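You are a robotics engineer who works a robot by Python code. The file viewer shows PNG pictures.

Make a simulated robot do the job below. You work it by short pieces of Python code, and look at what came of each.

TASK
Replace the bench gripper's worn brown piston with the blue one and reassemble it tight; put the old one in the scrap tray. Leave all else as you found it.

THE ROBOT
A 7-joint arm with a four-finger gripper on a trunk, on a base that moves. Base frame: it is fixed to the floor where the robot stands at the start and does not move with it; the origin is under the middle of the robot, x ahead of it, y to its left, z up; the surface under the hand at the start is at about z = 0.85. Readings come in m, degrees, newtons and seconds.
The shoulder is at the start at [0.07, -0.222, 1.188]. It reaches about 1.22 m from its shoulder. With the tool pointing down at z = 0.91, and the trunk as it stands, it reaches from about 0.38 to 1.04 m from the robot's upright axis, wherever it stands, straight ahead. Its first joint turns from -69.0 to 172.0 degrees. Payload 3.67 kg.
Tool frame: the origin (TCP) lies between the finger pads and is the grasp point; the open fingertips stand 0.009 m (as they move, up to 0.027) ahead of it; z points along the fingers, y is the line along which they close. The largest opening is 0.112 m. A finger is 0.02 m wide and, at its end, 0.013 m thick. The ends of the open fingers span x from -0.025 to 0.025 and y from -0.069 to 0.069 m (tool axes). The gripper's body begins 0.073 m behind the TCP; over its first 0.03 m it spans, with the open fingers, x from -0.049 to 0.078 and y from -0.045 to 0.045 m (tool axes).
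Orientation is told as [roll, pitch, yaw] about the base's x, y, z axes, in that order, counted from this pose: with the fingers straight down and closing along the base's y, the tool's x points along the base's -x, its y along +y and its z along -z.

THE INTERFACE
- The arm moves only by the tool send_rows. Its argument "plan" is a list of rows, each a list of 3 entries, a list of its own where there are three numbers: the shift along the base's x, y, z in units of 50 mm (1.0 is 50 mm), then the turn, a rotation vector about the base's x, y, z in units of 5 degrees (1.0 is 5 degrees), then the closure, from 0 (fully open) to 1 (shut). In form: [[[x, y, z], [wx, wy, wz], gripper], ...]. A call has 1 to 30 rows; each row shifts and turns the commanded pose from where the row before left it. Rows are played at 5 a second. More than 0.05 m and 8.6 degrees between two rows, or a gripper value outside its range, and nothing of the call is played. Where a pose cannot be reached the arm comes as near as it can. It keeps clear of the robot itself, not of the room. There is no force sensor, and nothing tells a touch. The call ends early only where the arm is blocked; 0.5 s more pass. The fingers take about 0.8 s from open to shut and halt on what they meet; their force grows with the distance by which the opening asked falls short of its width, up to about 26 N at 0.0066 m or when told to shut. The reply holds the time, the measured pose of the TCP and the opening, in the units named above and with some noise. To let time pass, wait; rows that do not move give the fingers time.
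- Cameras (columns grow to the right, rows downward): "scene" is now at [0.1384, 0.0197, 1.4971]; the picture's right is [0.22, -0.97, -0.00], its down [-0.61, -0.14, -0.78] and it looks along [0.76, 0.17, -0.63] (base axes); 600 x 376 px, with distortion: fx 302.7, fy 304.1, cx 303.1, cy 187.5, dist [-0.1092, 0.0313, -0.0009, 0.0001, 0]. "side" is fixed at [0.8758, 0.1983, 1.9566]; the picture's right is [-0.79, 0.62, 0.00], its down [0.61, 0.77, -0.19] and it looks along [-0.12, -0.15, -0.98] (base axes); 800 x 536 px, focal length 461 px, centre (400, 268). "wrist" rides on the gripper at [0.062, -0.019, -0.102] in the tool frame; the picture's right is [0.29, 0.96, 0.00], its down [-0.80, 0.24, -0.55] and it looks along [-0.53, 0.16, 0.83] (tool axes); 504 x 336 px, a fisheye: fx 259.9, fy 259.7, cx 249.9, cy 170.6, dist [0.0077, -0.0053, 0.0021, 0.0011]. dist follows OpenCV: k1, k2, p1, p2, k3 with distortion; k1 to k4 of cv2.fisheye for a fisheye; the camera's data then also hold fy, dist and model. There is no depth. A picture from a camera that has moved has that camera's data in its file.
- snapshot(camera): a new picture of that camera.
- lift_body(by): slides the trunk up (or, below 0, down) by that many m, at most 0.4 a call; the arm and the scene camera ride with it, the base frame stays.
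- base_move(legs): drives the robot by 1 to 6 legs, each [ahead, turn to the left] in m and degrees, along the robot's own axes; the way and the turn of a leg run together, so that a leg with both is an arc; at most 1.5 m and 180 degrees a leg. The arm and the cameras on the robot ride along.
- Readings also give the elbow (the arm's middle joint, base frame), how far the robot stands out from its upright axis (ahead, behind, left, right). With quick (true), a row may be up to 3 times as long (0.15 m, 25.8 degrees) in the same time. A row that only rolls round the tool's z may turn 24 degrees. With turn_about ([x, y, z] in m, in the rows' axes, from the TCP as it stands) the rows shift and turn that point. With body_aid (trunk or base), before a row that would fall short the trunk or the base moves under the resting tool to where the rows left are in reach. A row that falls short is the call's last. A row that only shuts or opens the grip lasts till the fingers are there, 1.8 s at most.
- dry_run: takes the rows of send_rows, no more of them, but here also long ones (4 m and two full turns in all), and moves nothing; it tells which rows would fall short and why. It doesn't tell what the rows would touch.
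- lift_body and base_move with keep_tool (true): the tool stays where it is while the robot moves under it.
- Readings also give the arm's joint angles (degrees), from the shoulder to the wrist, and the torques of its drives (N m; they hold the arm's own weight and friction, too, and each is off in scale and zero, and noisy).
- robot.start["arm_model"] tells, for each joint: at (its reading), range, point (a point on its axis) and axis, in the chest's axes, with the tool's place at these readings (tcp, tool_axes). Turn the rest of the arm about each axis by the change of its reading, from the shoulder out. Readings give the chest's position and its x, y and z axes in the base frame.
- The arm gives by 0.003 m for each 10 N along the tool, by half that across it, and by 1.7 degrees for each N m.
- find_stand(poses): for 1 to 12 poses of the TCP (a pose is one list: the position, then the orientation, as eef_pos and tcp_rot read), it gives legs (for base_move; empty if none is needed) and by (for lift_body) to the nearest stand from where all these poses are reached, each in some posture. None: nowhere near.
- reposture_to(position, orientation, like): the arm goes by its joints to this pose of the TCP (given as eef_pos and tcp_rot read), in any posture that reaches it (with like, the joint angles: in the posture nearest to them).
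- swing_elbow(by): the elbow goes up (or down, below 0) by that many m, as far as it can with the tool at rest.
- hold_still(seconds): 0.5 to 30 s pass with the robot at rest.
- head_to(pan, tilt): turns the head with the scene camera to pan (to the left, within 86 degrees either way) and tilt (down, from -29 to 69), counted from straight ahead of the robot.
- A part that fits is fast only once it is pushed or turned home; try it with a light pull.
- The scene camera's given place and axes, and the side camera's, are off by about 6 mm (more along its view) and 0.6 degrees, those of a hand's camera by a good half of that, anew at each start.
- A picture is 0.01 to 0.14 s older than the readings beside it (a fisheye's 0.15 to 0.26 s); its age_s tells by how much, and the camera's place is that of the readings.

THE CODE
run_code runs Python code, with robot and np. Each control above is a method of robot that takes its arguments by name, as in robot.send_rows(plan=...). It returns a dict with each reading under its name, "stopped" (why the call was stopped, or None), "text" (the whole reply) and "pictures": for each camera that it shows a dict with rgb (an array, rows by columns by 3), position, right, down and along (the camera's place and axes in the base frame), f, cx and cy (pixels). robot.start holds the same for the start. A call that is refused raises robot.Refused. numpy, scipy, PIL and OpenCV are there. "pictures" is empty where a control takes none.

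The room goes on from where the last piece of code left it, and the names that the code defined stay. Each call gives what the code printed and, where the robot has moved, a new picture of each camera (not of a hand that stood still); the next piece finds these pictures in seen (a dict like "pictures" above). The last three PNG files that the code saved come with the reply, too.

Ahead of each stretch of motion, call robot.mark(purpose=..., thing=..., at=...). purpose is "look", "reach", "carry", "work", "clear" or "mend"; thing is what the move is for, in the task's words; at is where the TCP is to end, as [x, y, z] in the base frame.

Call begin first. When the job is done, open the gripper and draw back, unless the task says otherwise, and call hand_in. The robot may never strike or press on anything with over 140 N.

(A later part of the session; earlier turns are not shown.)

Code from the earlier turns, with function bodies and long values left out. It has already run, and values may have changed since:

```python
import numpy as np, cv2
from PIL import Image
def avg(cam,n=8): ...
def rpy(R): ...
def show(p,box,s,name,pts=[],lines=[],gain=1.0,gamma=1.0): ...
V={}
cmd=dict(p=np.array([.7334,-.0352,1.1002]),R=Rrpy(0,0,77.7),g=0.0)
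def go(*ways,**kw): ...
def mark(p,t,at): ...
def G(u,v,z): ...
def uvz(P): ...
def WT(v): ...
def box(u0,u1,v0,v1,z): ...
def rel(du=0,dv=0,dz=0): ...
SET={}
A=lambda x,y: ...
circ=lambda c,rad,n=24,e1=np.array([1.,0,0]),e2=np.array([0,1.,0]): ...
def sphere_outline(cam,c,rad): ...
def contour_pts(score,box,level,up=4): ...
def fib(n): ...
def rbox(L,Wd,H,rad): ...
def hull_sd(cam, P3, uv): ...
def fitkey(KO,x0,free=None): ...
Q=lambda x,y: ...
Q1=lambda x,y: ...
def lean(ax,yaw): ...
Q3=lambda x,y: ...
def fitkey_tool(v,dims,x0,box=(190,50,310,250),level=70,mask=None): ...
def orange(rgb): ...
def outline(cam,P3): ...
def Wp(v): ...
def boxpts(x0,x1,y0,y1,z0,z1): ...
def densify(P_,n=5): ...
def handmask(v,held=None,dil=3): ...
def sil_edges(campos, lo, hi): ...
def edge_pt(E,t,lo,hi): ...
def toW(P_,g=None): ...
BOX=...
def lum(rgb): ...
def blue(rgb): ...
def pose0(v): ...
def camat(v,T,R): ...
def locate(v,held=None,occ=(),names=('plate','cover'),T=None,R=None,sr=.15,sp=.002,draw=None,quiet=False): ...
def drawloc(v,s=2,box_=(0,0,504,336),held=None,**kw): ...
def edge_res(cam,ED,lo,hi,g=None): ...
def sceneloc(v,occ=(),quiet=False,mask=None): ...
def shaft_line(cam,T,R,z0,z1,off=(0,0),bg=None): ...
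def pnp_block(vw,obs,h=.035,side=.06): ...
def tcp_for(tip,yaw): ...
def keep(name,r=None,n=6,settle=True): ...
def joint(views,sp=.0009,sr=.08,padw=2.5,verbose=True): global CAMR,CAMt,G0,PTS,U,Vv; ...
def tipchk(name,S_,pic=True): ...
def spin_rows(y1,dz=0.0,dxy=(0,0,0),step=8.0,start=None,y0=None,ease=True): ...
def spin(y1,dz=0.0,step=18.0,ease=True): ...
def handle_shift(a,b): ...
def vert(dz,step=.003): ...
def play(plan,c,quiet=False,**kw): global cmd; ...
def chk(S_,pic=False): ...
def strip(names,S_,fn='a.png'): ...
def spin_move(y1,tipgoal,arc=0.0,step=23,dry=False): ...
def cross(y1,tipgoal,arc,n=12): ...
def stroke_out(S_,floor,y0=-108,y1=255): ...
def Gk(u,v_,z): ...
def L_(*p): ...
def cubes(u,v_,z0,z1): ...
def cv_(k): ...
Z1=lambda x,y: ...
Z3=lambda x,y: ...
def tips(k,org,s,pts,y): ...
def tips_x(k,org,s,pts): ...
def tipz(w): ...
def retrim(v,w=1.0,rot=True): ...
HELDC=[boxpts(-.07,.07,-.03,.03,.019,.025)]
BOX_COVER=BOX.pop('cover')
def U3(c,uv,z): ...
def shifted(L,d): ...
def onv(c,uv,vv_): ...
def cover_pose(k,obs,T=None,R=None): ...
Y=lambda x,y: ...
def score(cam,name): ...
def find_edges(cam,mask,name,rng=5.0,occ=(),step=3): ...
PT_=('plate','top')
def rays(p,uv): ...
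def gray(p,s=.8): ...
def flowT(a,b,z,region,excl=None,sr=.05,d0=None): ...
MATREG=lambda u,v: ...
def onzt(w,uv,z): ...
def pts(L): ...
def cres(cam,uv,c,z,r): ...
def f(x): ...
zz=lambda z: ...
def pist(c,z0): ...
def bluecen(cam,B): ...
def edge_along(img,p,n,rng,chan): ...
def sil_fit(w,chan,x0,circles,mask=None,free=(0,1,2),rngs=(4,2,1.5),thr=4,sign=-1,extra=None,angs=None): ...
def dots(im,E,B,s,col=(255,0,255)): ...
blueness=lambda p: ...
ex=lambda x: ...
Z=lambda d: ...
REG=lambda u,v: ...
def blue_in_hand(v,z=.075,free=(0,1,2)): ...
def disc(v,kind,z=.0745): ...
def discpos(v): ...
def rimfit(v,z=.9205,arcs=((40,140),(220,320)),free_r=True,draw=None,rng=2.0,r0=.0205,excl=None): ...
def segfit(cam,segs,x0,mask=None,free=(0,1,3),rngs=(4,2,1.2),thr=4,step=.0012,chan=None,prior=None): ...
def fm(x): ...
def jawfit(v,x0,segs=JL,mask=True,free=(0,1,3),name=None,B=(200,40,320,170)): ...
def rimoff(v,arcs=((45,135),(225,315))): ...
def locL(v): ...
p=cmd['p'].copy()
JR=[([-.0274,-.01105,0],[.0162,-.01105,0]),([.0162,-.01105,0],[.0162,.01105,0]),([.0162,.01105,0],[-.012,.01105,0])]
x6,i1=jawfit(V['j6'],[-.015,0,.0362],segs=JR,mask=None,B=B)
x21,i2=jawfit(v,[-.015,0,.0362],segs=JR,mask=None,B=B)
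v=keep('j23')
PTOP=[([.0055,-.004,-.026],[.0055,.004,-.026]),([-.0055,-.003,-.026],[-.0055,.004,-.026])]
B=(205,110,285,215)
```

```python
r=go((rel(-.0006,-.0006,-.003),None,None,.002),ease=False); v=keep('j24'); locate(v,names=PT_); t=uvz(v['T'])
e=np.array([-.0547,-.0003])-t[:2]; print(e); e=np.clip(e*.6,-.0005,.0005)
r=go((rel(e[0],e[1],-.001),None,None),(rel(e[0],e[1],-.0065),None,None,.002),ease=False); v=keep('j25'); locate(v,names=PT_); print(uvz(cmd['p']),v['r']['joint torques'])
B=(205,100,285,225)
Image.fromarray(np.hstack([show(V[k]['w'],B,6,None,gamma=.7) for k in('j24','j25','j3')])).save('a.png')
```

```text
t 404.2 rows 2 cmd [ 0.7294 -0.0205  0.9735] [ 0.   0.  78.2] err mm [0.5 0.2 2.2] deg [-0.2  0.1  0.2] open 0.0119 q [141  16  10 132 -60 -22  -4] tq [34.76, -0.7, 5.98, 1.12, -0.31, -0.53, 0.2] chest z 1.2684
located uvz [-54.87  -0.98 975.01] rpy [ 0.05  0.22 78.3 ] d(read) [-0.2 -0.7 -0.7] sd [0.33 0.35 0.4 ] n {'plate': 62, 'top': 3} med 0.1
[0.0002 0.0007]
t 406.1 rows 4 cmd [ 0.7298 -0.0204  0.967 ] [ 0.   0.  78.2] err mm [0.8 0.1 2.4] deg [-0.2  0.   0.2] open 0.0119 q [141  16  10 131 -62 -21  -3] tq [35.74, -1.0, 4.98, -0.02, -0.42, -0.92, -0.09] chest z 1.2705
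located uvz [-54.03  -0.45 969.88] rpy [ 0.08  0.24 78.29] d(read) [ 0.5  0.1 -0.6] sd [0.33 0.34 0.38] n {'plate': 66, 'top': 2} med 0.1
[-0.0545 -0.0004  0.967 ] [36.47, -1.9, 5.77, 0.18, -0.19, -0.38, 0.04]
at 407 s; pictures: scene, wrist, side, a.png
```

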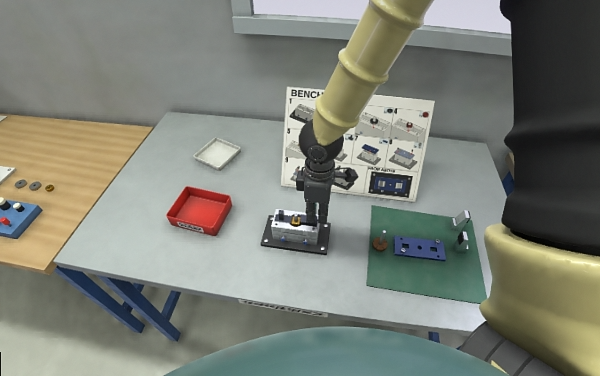

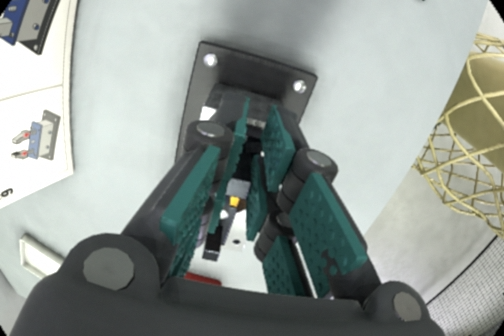

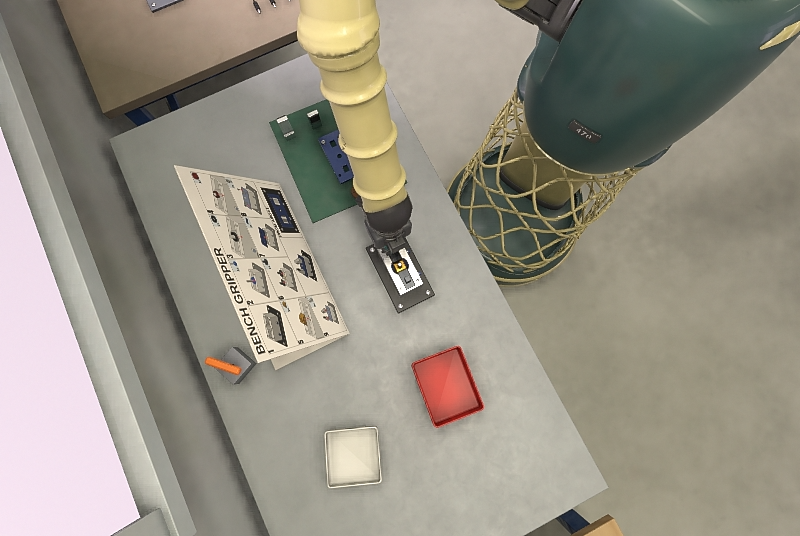

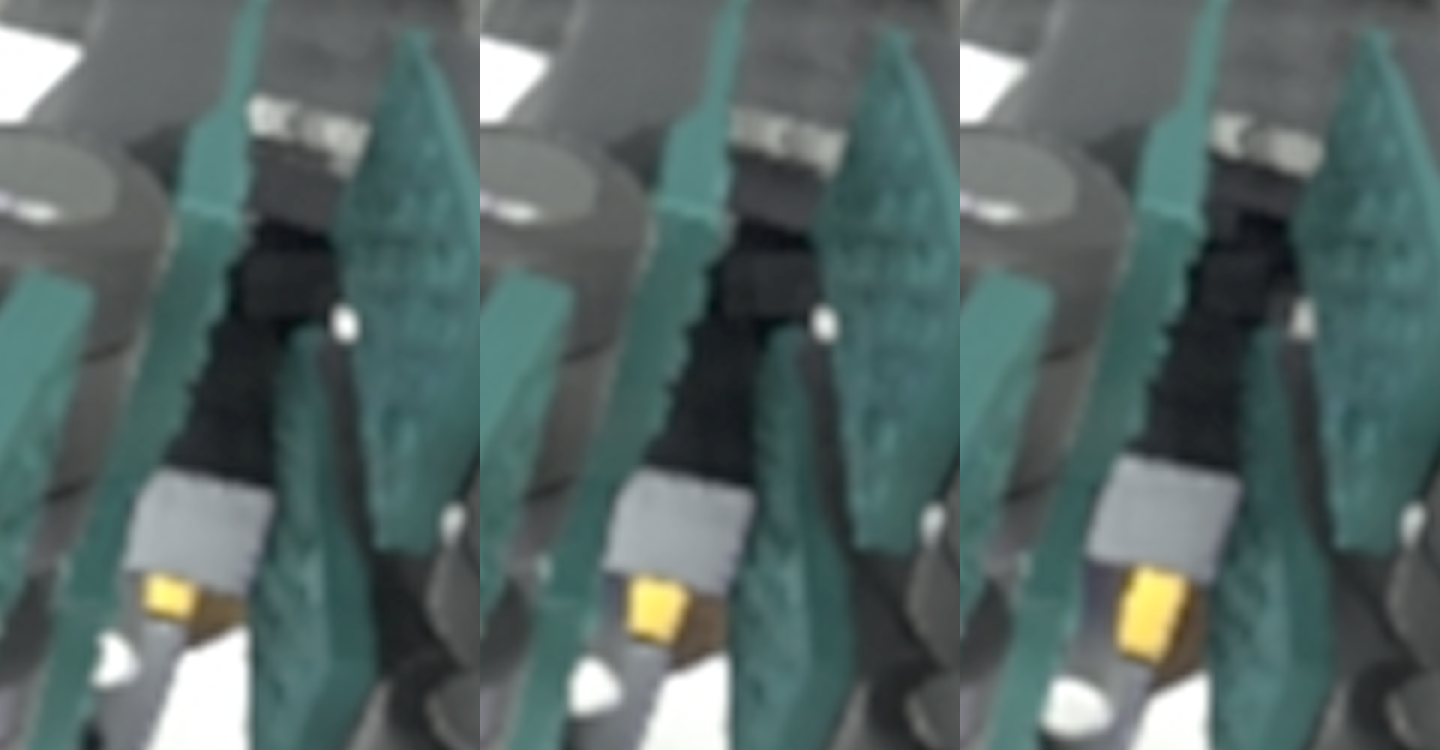

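```python
r=go((rel(-.0003,0,-.0035),None,None,.002),ease=False); v=keep('j26'); locate(v,names=PT_); t=uvz(v['T']); print(uvz(cmd['p']),v['r']['joint torques'])
if t[2]<.9678:
    mark('work','right jaw',G(-.0547,0,.957))
    p=rel(np.clip(-.0548-t[0],-.0005,.0005),0,0); p[2]=.9567-(t[2]-cmd['p'][2])-.0025
    r=go((p,None,None,.003),ease=False); v=keep('j27'); locate(v,names=PT_); print(uvz(cmd['p']),v['r']['joint torques'])
Image.fromarray(np.hstack([show(k['w'],B,7,None,gamma=.7) for k in(v,V['j2'])])).save('a.png')
```

```text
t 407.3 rows 2 cmd [ 0.7298 -0.0207  0.9635] [ 0.   0.  78.2] err mm [0.4 0.9 1.7] deg [-0.3  0.2  0.2] open 0.0119 q [140  15   9 131 -62 -20  -3] tq [36.26, -1.88, 4.51, 0.3, -0.45, -0.48, 0.04] chest z 1.2705
located uvz [-54.47  -0.35 965.51] rpy [ 0.   0.3 78.3] d(read) [ 1.2 -0.9 -0.4] sd [0.32 0.28 0.37] n {'plate': 62, 'top': 1} med 0.08
[-0.0548 -0.0004  0.9635] [36.3, -0.27, 4.06, -0.17, -0.03, -0.68, -0.11]
t 408.9 rows 4 cmd [ 0.7297 -0.0211  0.9522] [ 0.   0.  78.2] err mm [0.4 2.9 4. ] deg [-0.2 -0.1  0.1] open 0.0119 q [139  14   9 131 -63 -19  -2] tq [31.1, -2.49, 3.28, 1.98, -0.45, -0.85, 0.1] chest z 1.2706
located uvz [-53.95  -0.73 956.05] rpy [-0.04  0.15 78.25] d(read) [-0.1 -1.4 -0.6] sd [0.29 0.25 0.33] n {'plate': 68, 'top': 1} med 0.06
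[-0.0551 -0.0004  0.9522] [33.86, -1.36, 6.29, 1.73, -0.16, -0.59, -0.25]
at 409 s; pictures: scene, wrist, side, a.png
```

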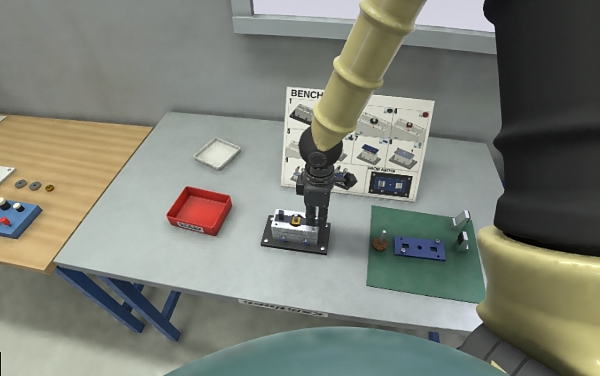

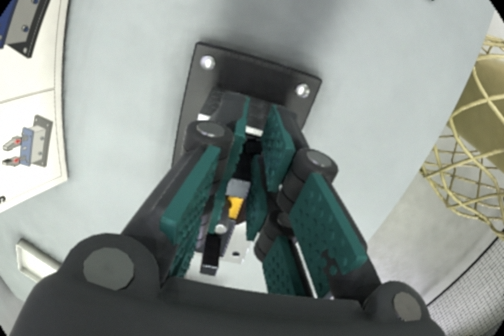

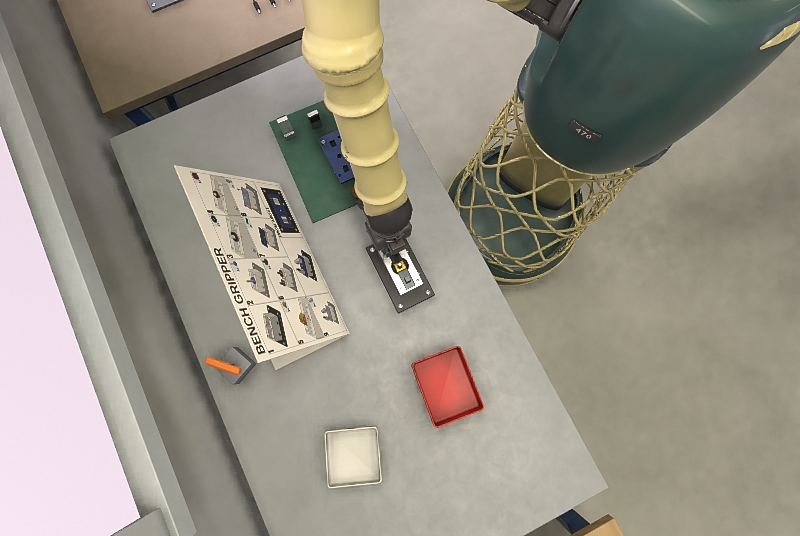

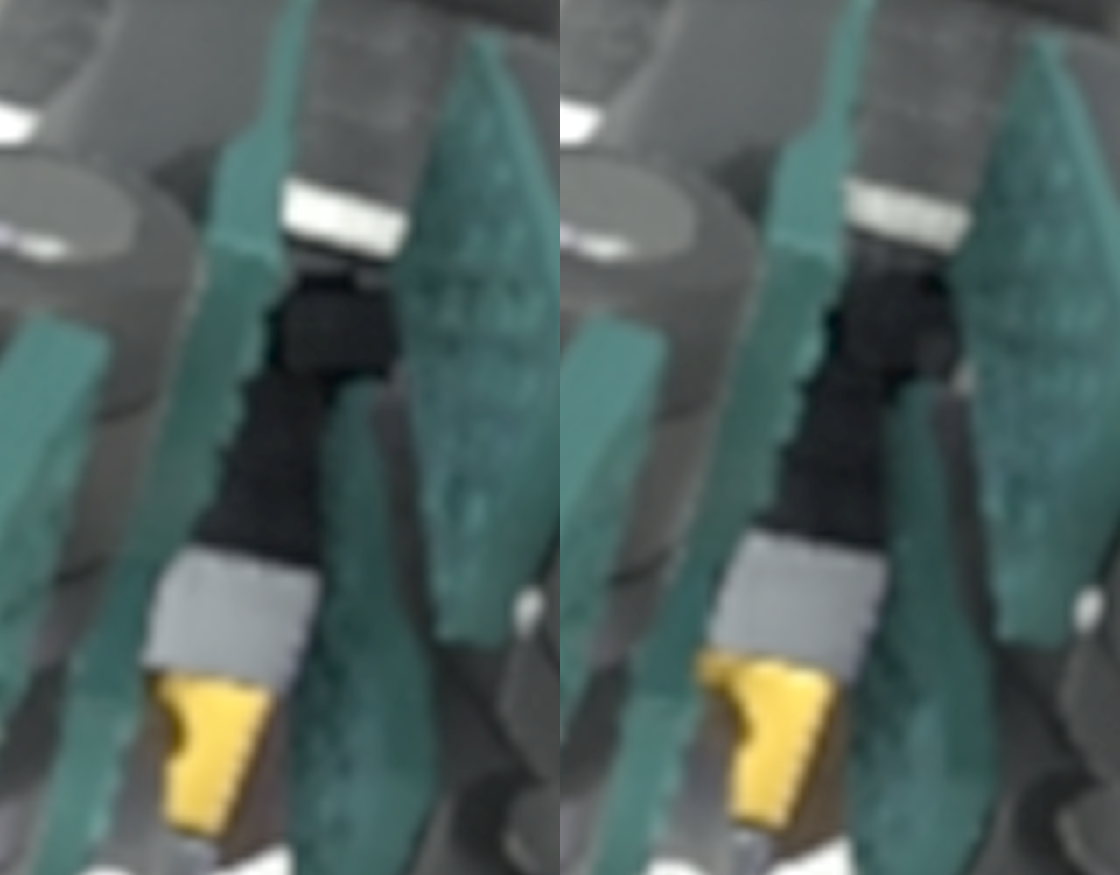

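```python
mark('clear','right jaw',G(-.054,0,.985))
p=rel(-.0005,.0002,0); p[2]=.9545
r=go((p,None,None),(None,None,.77),(G(-.0545,0,.984),None,V['j0']['cmd']['g'],.015),ease=False); v=keep('j28'); locate(v,names=PT_); print(np.round(uvz(V['j0']['T'])*1e3,2))
B=(180,90,300,260)
Image.fromarray(np.hstack([show(k['w'],B,6,None,gamma=.6) for k in(v,V['j0'])])).save('a.png')
for k in ['c0','c1','c2','c3','c4','c5','c6','c7','c8']:
    print(k,np.round(uvz(V[k]['cmd']['p'])*1e3,1),V[k]['r']['opening'],np.round(uvz(pose0(V[k])[0])*1e3,1),(np.round(uvz(V[k]['T'])*1e3,1),np.round(rpy(V[k]['R']),2)) if 'T' in V[k] else None)
ims=[show(V[k]['w'],(100,0,420,330),2,None,gamma=.8) for k in('c2','c3','c4','c5','c6','c7')]
Image.fromarray(np.vstack([np.hstack(ims[:3]),np.hstack(ims[3:])])).save('b.png')
print(SET['cover'], BOX, BOX_COVER)
```

```text
t 411.4 rows 4 cmd [ 0.7302 -0.0205  0.984 ] [ 0.   0.  78.2] err mm [ 1.8 -0.4  1.4] deg [-0.1  0.   0.1] open 0.0356 q [142  17  10 132 -60 -23  -5] tq [35.27, -2.5, 6.42, 0.01, -0.56, -0.55, -0.28] chest z 1.2705
located uvz [-54.34   0.52 986.31] rpy [ 0.06  0.21 78.26] d(read) [ 0.6 -1.5 -0.6] sd [0.35 0.31 0.44] n {'plate': 55, 'top': 28} med 0.1
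[-53.46   1.03 985.3 ]
c0 [  0.   0. 962.] 0.0761 [ -3.1   0.4 965. ] (array([ -3.6,   0.4, 963.6]), array([-0.01, -0.23, 78.74]))
c1 [  0.    0.  947.2] 0.0671 [  1.9  -1.3 947.1] (array([  0.6,  -0.1, 946.1]), array([-0.04,  0.29, 78.26]))
c2 [ -0.4  -0.  948.1] 0.0581 [  0.9  -0.4 947.6] (array([  0.4,  -0.2, 947.1]), array([ 0.01,  0.31, 78.3 ]))
c3 [ -0.4  -0.  954.1] 0.0581 [  1.7  -1.3 953.2] (array([  1.3,  -0.4, 952.3]), array([ 0.12,  0.24, 78.24]))
c4 [ -0.4  -0.  957.1] 0.0581 [  1.3   0.3 955.9] (array([  1.5,   0.4, 955.9]), array([ 0.11,  0.24, 78.28]))
c5 [-335.    5.  884.] 0.0581 [-334.8    4.8  883.7] None
c6 [-335.     5.   876.5] 0.0581 [-333.9    4.   879.3] None
c7 [-335.     5.   876.5] 0.0756 [-333.9    4.7  876.8] None
c8 [-335.    5.  925.] 0.0756 [-334.8    4.5  924.8] None
{'p': array([ 0.6779, -0.2962,  0.8765]), 'R': array([[-0.2038, -0.979 ,  0.    ],
       [-0.979 ,  0.2038,  0.    ],
       [ 0.    ,  0.    , -1.    ]]), 'g': 1.0} {'plate': (array([-0.0896, -0.0498,  0.8503]), array([0.0896, 0.0498, 0.8583])), 'top': (array([-0.06  , -0.0288,  0.9204]), array([0.06  , 0.0288, 0.9205]))} (array([-0.0679, -0.0288,  0.923 ]), array([0.0679, 0.0288, 0.9271]))
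at 412 s; pictures: scene, wrist, side, a.png, b.png
```

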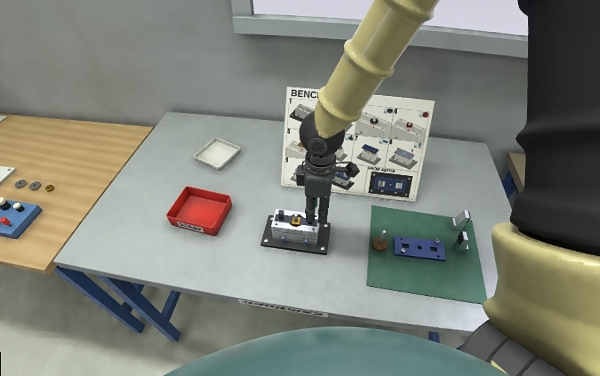

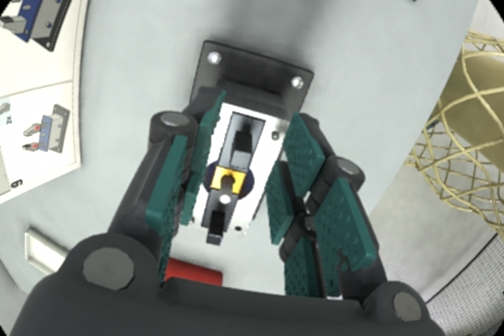

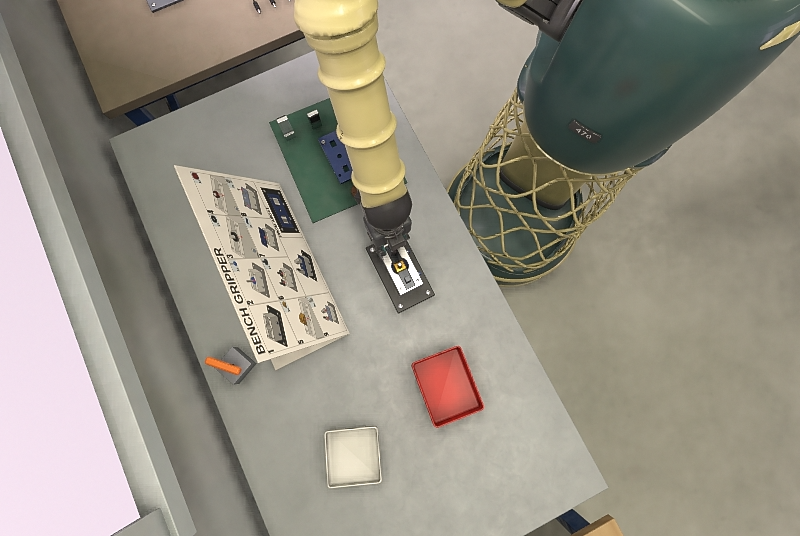

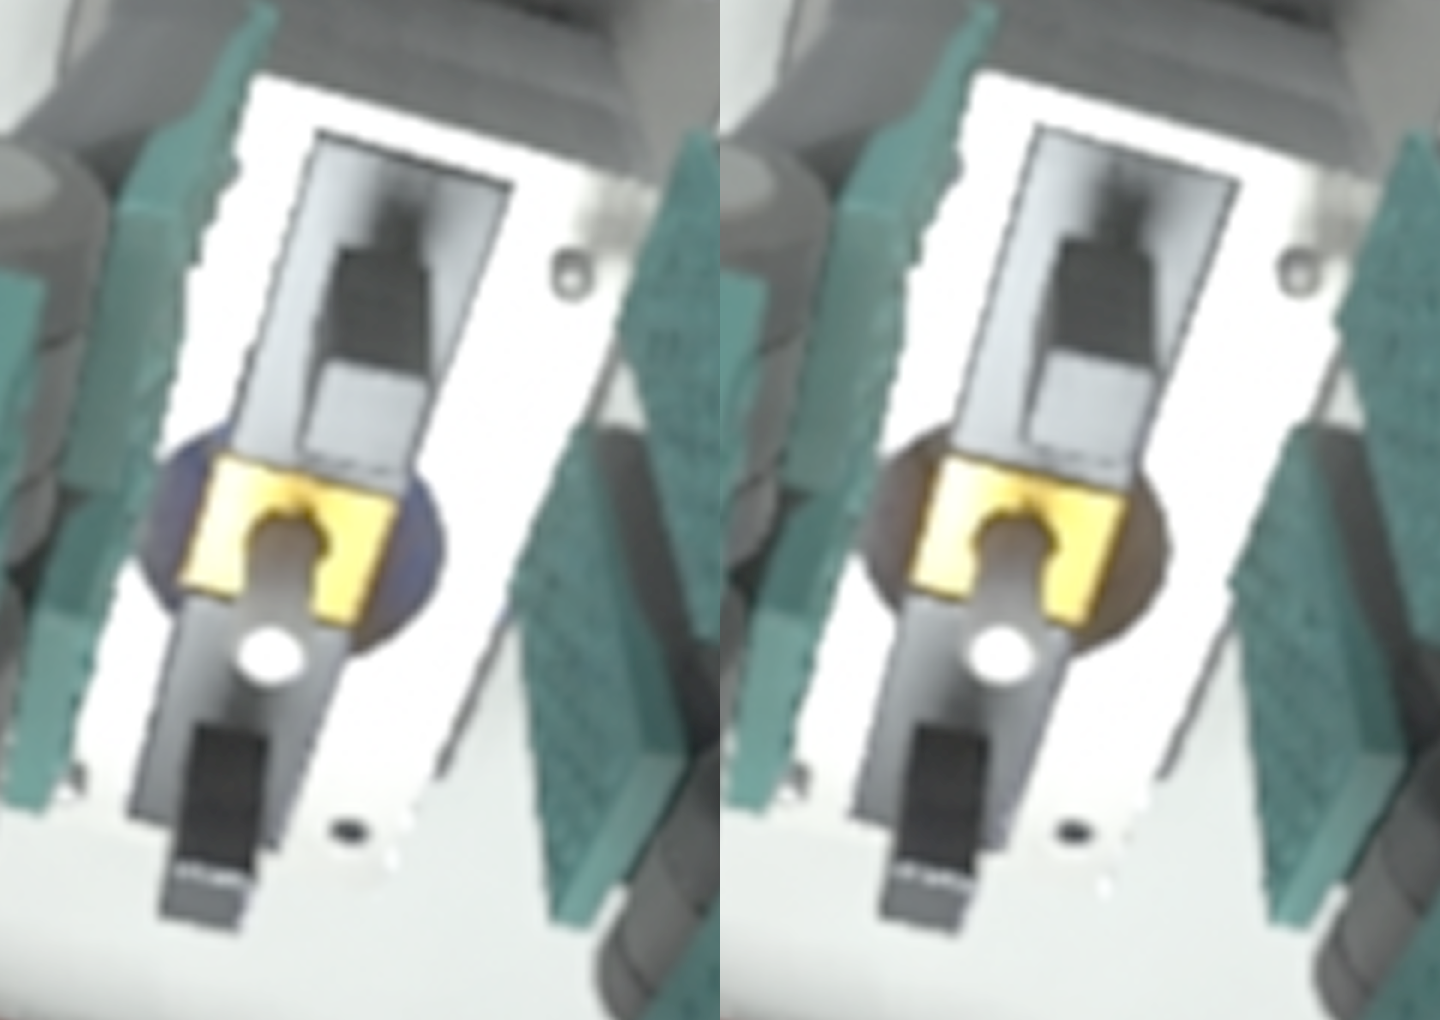

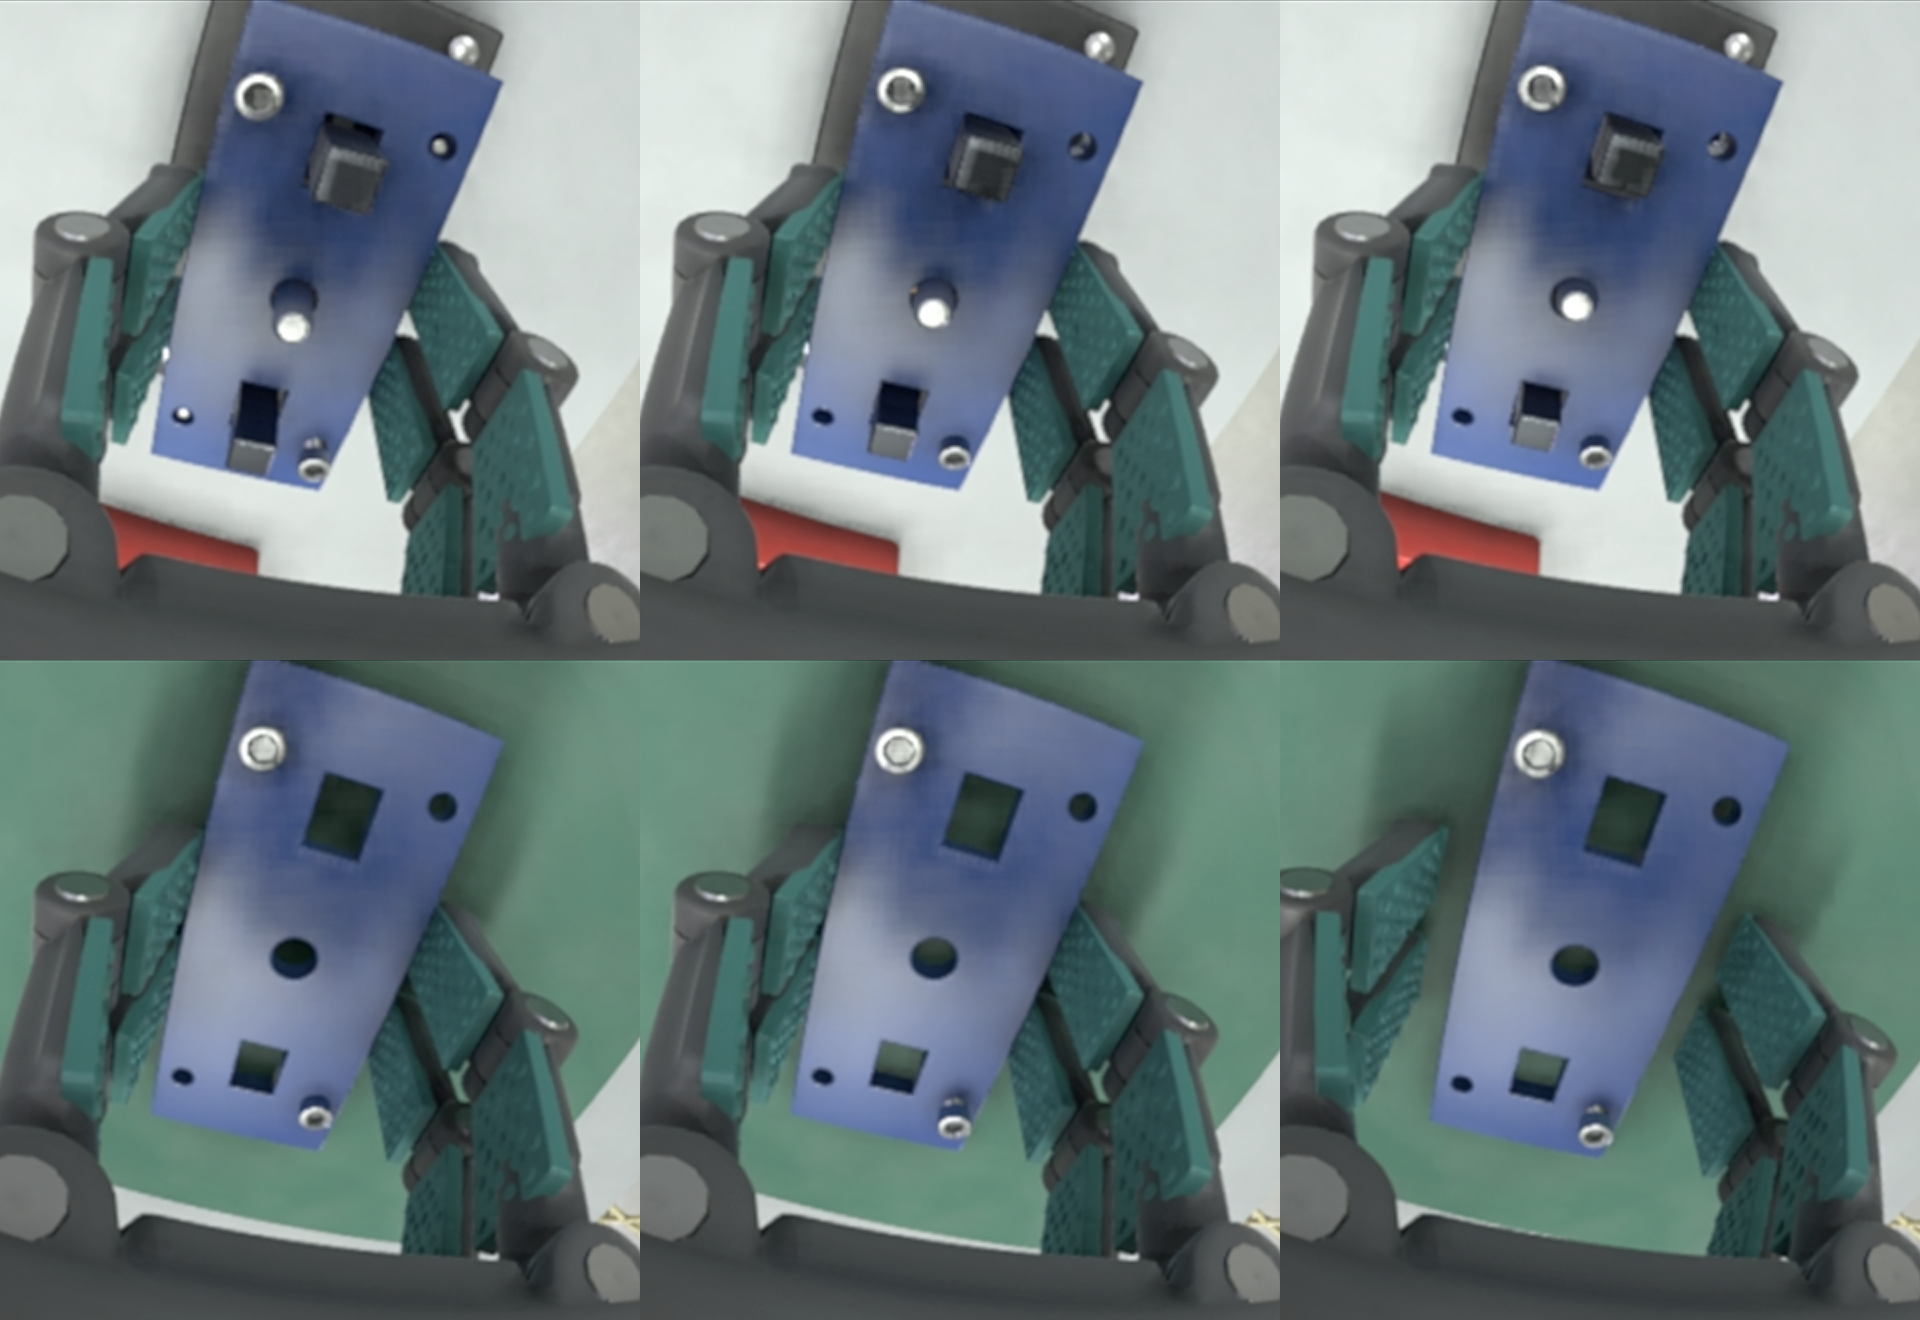

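```python
mark('reach','cover',G(-.335,.005,.8795))
r=go((G(-.09,.001,.985),None,.62,.03),(G(-.30,.005,.955),None,.34,.045),(G(-.335,.005,.92),None,None,.028),(G(-.335,.005,.8795),None,.38,.015))
v=keep('c9')
CV=[([.055,-.0288,0],[-.066,-.0288,0]),([.066,.0288,0],[-.066,.0288,0]),([.0679,-.02,0],[.0679,.027,0]),([-.0679,-.027,0],[-.0679,.012,0])]
def covfit(v,x0=(0,0,.020),free=(0,1,2,3,4,5),B=(150,0,380,270),s=3):
    w=WT(v); I=w['rgb'].astype(float); ch=I[...,2]-.5*(I[...,0]+I[...,1])
    x,E,L,med=segfit(w,CV,x0,free=free,chan=ch,thr=2.5,rngs=(6,3,1.5),step=.002); print('cover',fm(x),len(E),round(med,2))
    return x,dots(show(w,B,s,None,gamma=.8,lines=L),E,B,s)
ims=[]
for k in('c2','c4','c5','c6','c7','c9'):
    print(k,end=' '); x,im=covfit(V[k]); ims.append(im)
Image.fromarray(np.hstack([ims[0],ims[-1]])).save('a.png')
```

```text
t 415.3 rows 13 cmd [ 0.6779 -0.2962  0.8795] [ 0.   0.  78.2] err mm [ 0.3 -0.6  1. ] deg [-0.  -0.2  0.3] open 0.0697 q [ 144   38  -22  136 -110  -15    8] tq [26.24, -18.36, 3.73, 4.41, -0.27, -0.48, -0.14] chest z 1.27
c2 cover [0.35, -0.2, 19.53, -0.06, -0.41, -0.16] 153 0.19
c4 cover [0.38, -0.15, 19.57, -0.04, 0.09, -0.03] 152 0.12
c5 cover [0.31, -0.25, 18.88, 0.0, -0.43, 0.18] 153 0.1
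c6 cover [0.29, -0.27, 18.88, -0.01, -0.5, 0.2] 151 0.11
c7 cover [0.06, 0.0, 15.82, -0.01, -0.77, 0.22] 164 0.1
c9 cover [-1.05, -0.81, 19.92, 0.2, -1.21, 0.43] 167 0.08
at 416 s; pictures: scene, wrist, side, a.png
```

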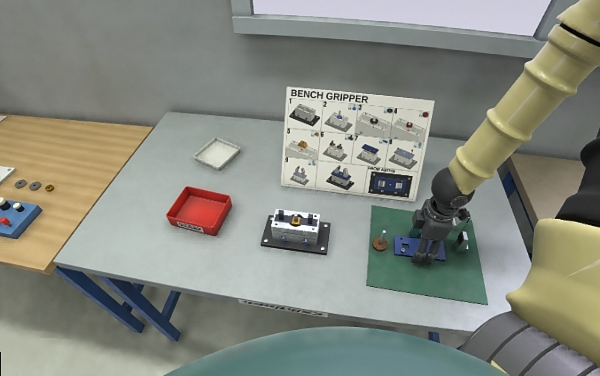

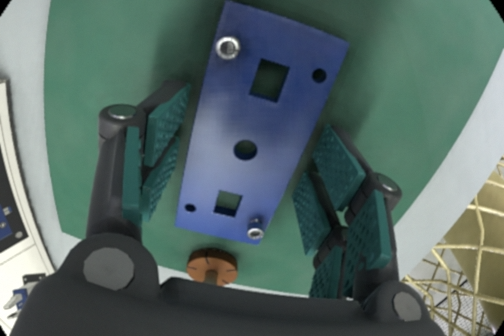

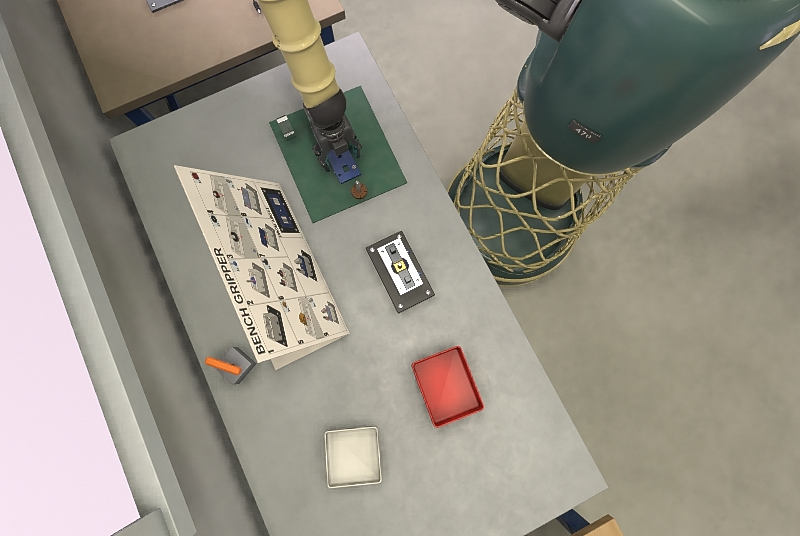

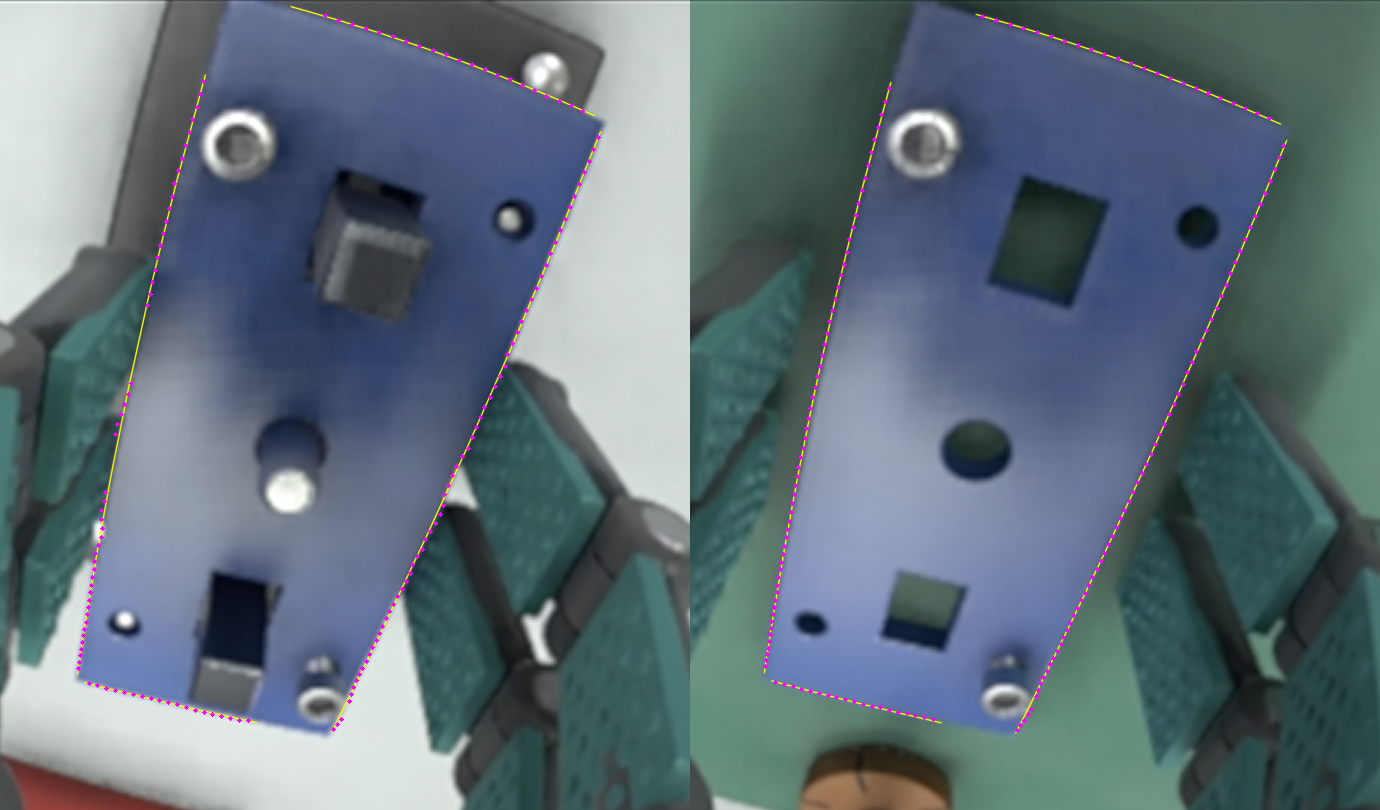

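```python
r=go((rel(.0012,.0005,-.0006),None,.43),(None,None,1.0),ease=False)
v=keep('c10'); print(v['r']['opening']); x,i1=covfit(v)
mark('carry','cover',G(0,0,.9472))
r=go((rel(dz=.012),None,None,.006),(G(-.333,.005,.965),None,None,.025),(G(-.29,.004,.992),None,None,.03),(G(-.03,0,.994),None,None,.04),(G(-.0005,-.0003,.988),None,None,.015),(G(-.0005,-.0003,.9765),None,None,.005))
v=keep('c11'); x,i2=covfit(v)
Image.fromarray(np.hstack([i1,i2])).save('a.png')
print(HELDC)
locate(v,held=HELDC,names=('plate',)); Image.fromarray(drawloc(v,held=HELDC)).save('b.png')
```

```text
t 416.8 rows 2 cmd [ 0.6787 -0.2951  0.8789] [ 0.   0.  78.2] err mm [-0.5  0.7  1.2] deg [-0.  -0.1  0.3] open 0.0583 q [ 143   38  -22  135 -110  -15    8] tq [25.79, -14.19, 3.38, 3.27, -0.21, -0.62, 0.12] chest z 1.2703
0.0583
cover [-0.19, -0.27, 19.43, 0.07, -0.83, 0.59] 157 0.1
t 421.9 rows 21 cmd [0.7409 0.0324 0.9765] [ 0.   0.  78.2] err mm [0.9 1.7 1.2] deg [-0.2  0.1  0.2] open 0.0583 q [139  13  15 128 -55 -24  -4] tq [37.41, 1.79, 5.31, -2.27, -0.49, -0.47, -0.09] chest z 1.2679
cover [-0.06, -0.12, 20.13, 0.03, 0.02, 0.43] 154 0.14
[array([[-0.07 , -0.03 ,  0.019],
       [-0.07 , -0.03 ,  0.025],
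       [-0.07 ,  0.03 ,  0.019],
       [-0.07 ,  0.03 ,  0.025],
       [ 0.07 , -0.03 ,  0.019],
       [ 0.07 , -0.03 ,  0.025],
       [ 0.07 ,  0.03 ,  0.019],
       [ 0.07 ,  0.03 ,  0.025]])]
located uvz [  0.01  -0.53 978.15] rpy [ 0.08  0.12 78.4 ] d(read) [-0.3 -0.8 -0.7] sd [0.37 0.39 0.91] n {'plate': 33} med 0.05
at 422 s; pictures: scene, wrist, side, a.png, b.png
```

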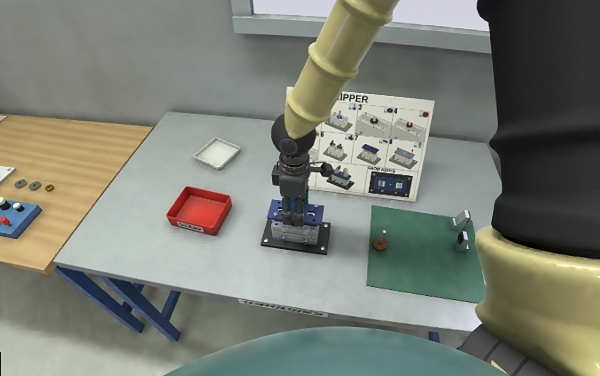

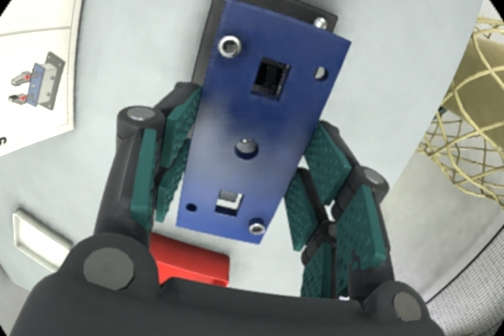

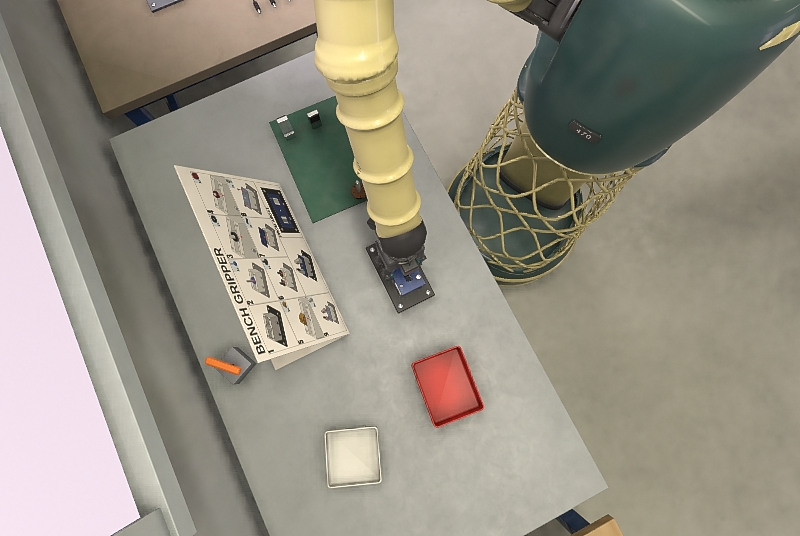

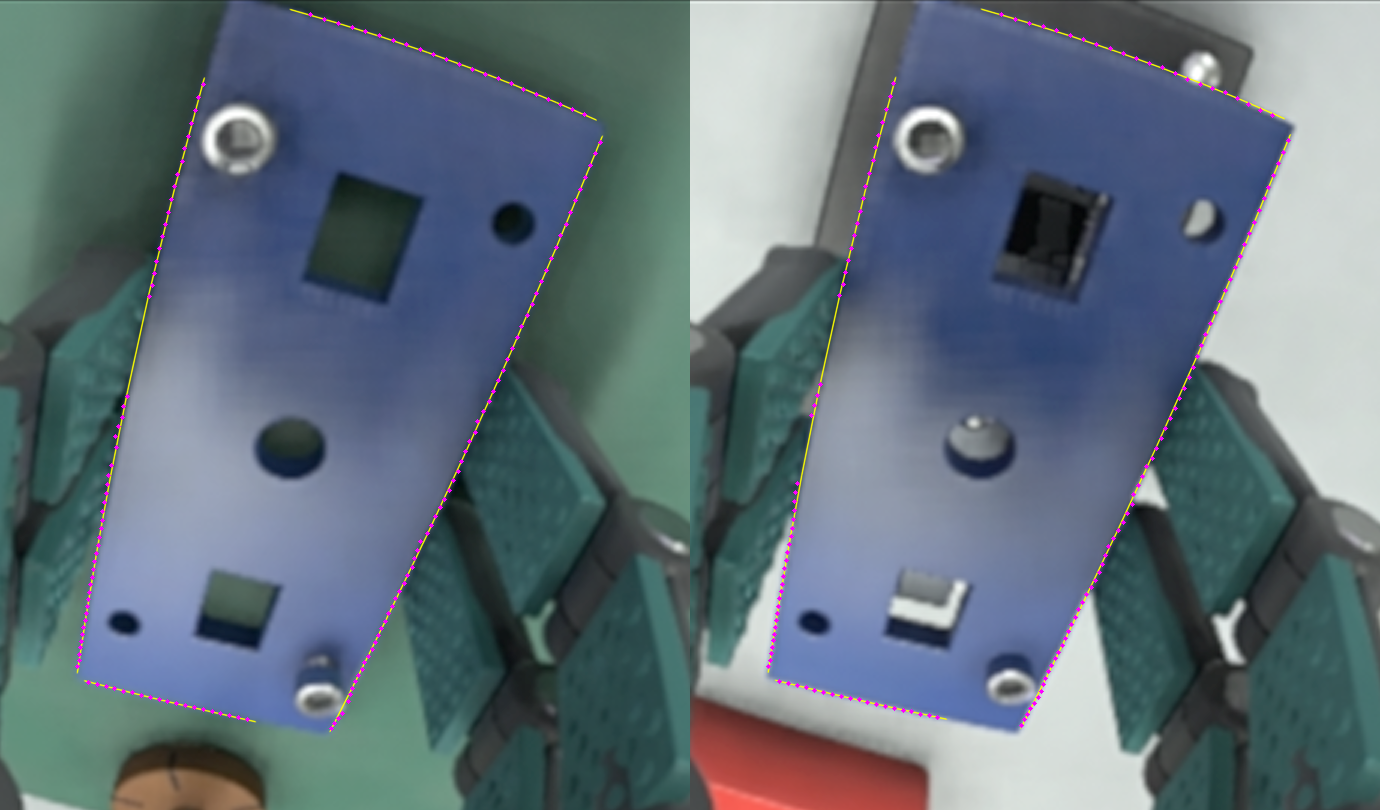

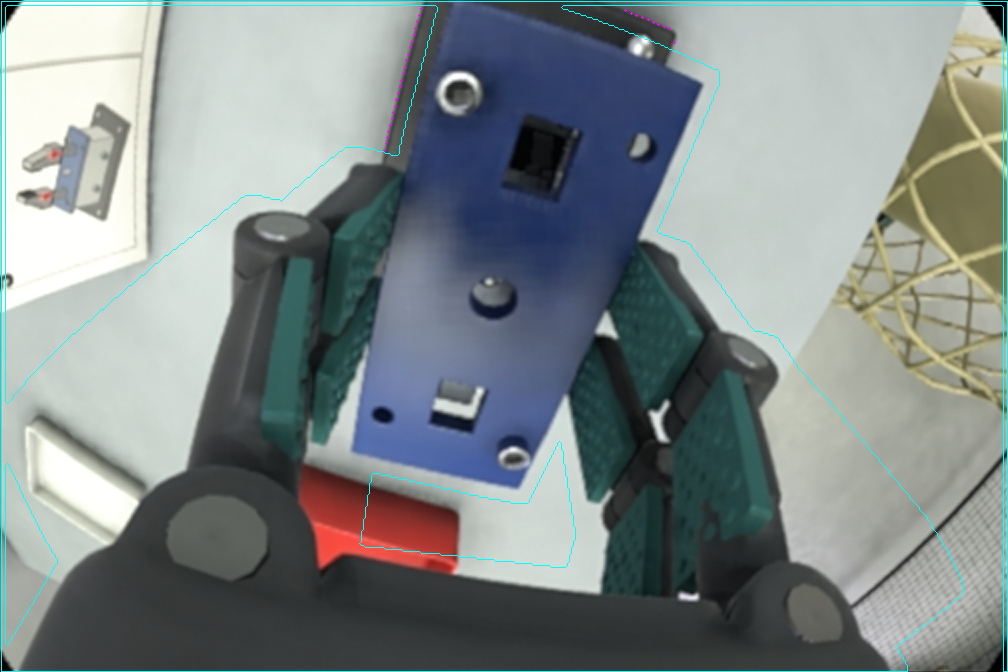

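```python
import copy
for k in('c2','c3','c4'):
    vv=dict(V[k]); print(k,end=' '); locate(vv,held=HELDC,names=('plate',))
v=V['c11']; v['w']['rgb']=avg('wrist',16)['rgb']; cam=camat(v,v['T'],v['R'])
L=[box(-.0440,-.0325,-.0058,.0058,.9465),box(.033,.0445,-.0058,.0058,.9465),circ(G(-.0003,0,.941),.0035)]
ims=[]
for B in[(245,52,300,107),(222,122,277,177),(203,175,258,230)]:
    ims.append(np.vstack([show(cam,B,10,None,gamma=.55),show(cam,B,10,None,gamma=.55,lines=L)]))
Image.fromarray(np.hstack(ims)).save('a.png')
```

```text
c2 located uvz [  0.27   0.01 947.41] rpy [ 0.1   0.25 78.23] d(read) [ 0.3 -0.7 -0.2] sd [0.29 0.31 0.5 ] n {'plate': 33} med 0.05
c3 located uvz [  1.31  -0.37 952.34] rpy [ 0.12  0.24 78.24] d(read) [ 0.8 -0.6 -0.8] sd [0.31 0.33 0.52] n {'plate': 32} med 0.04
c4 located uvz [  1.49   0.43 955.94] rpy [ 0.11  0.24 78.28] d(read) [0.2 0.2 0.1] sd [0.31 0.33 0.53] n {'plate': 33} med 0.05
at 422 s; pictures: a.png
```

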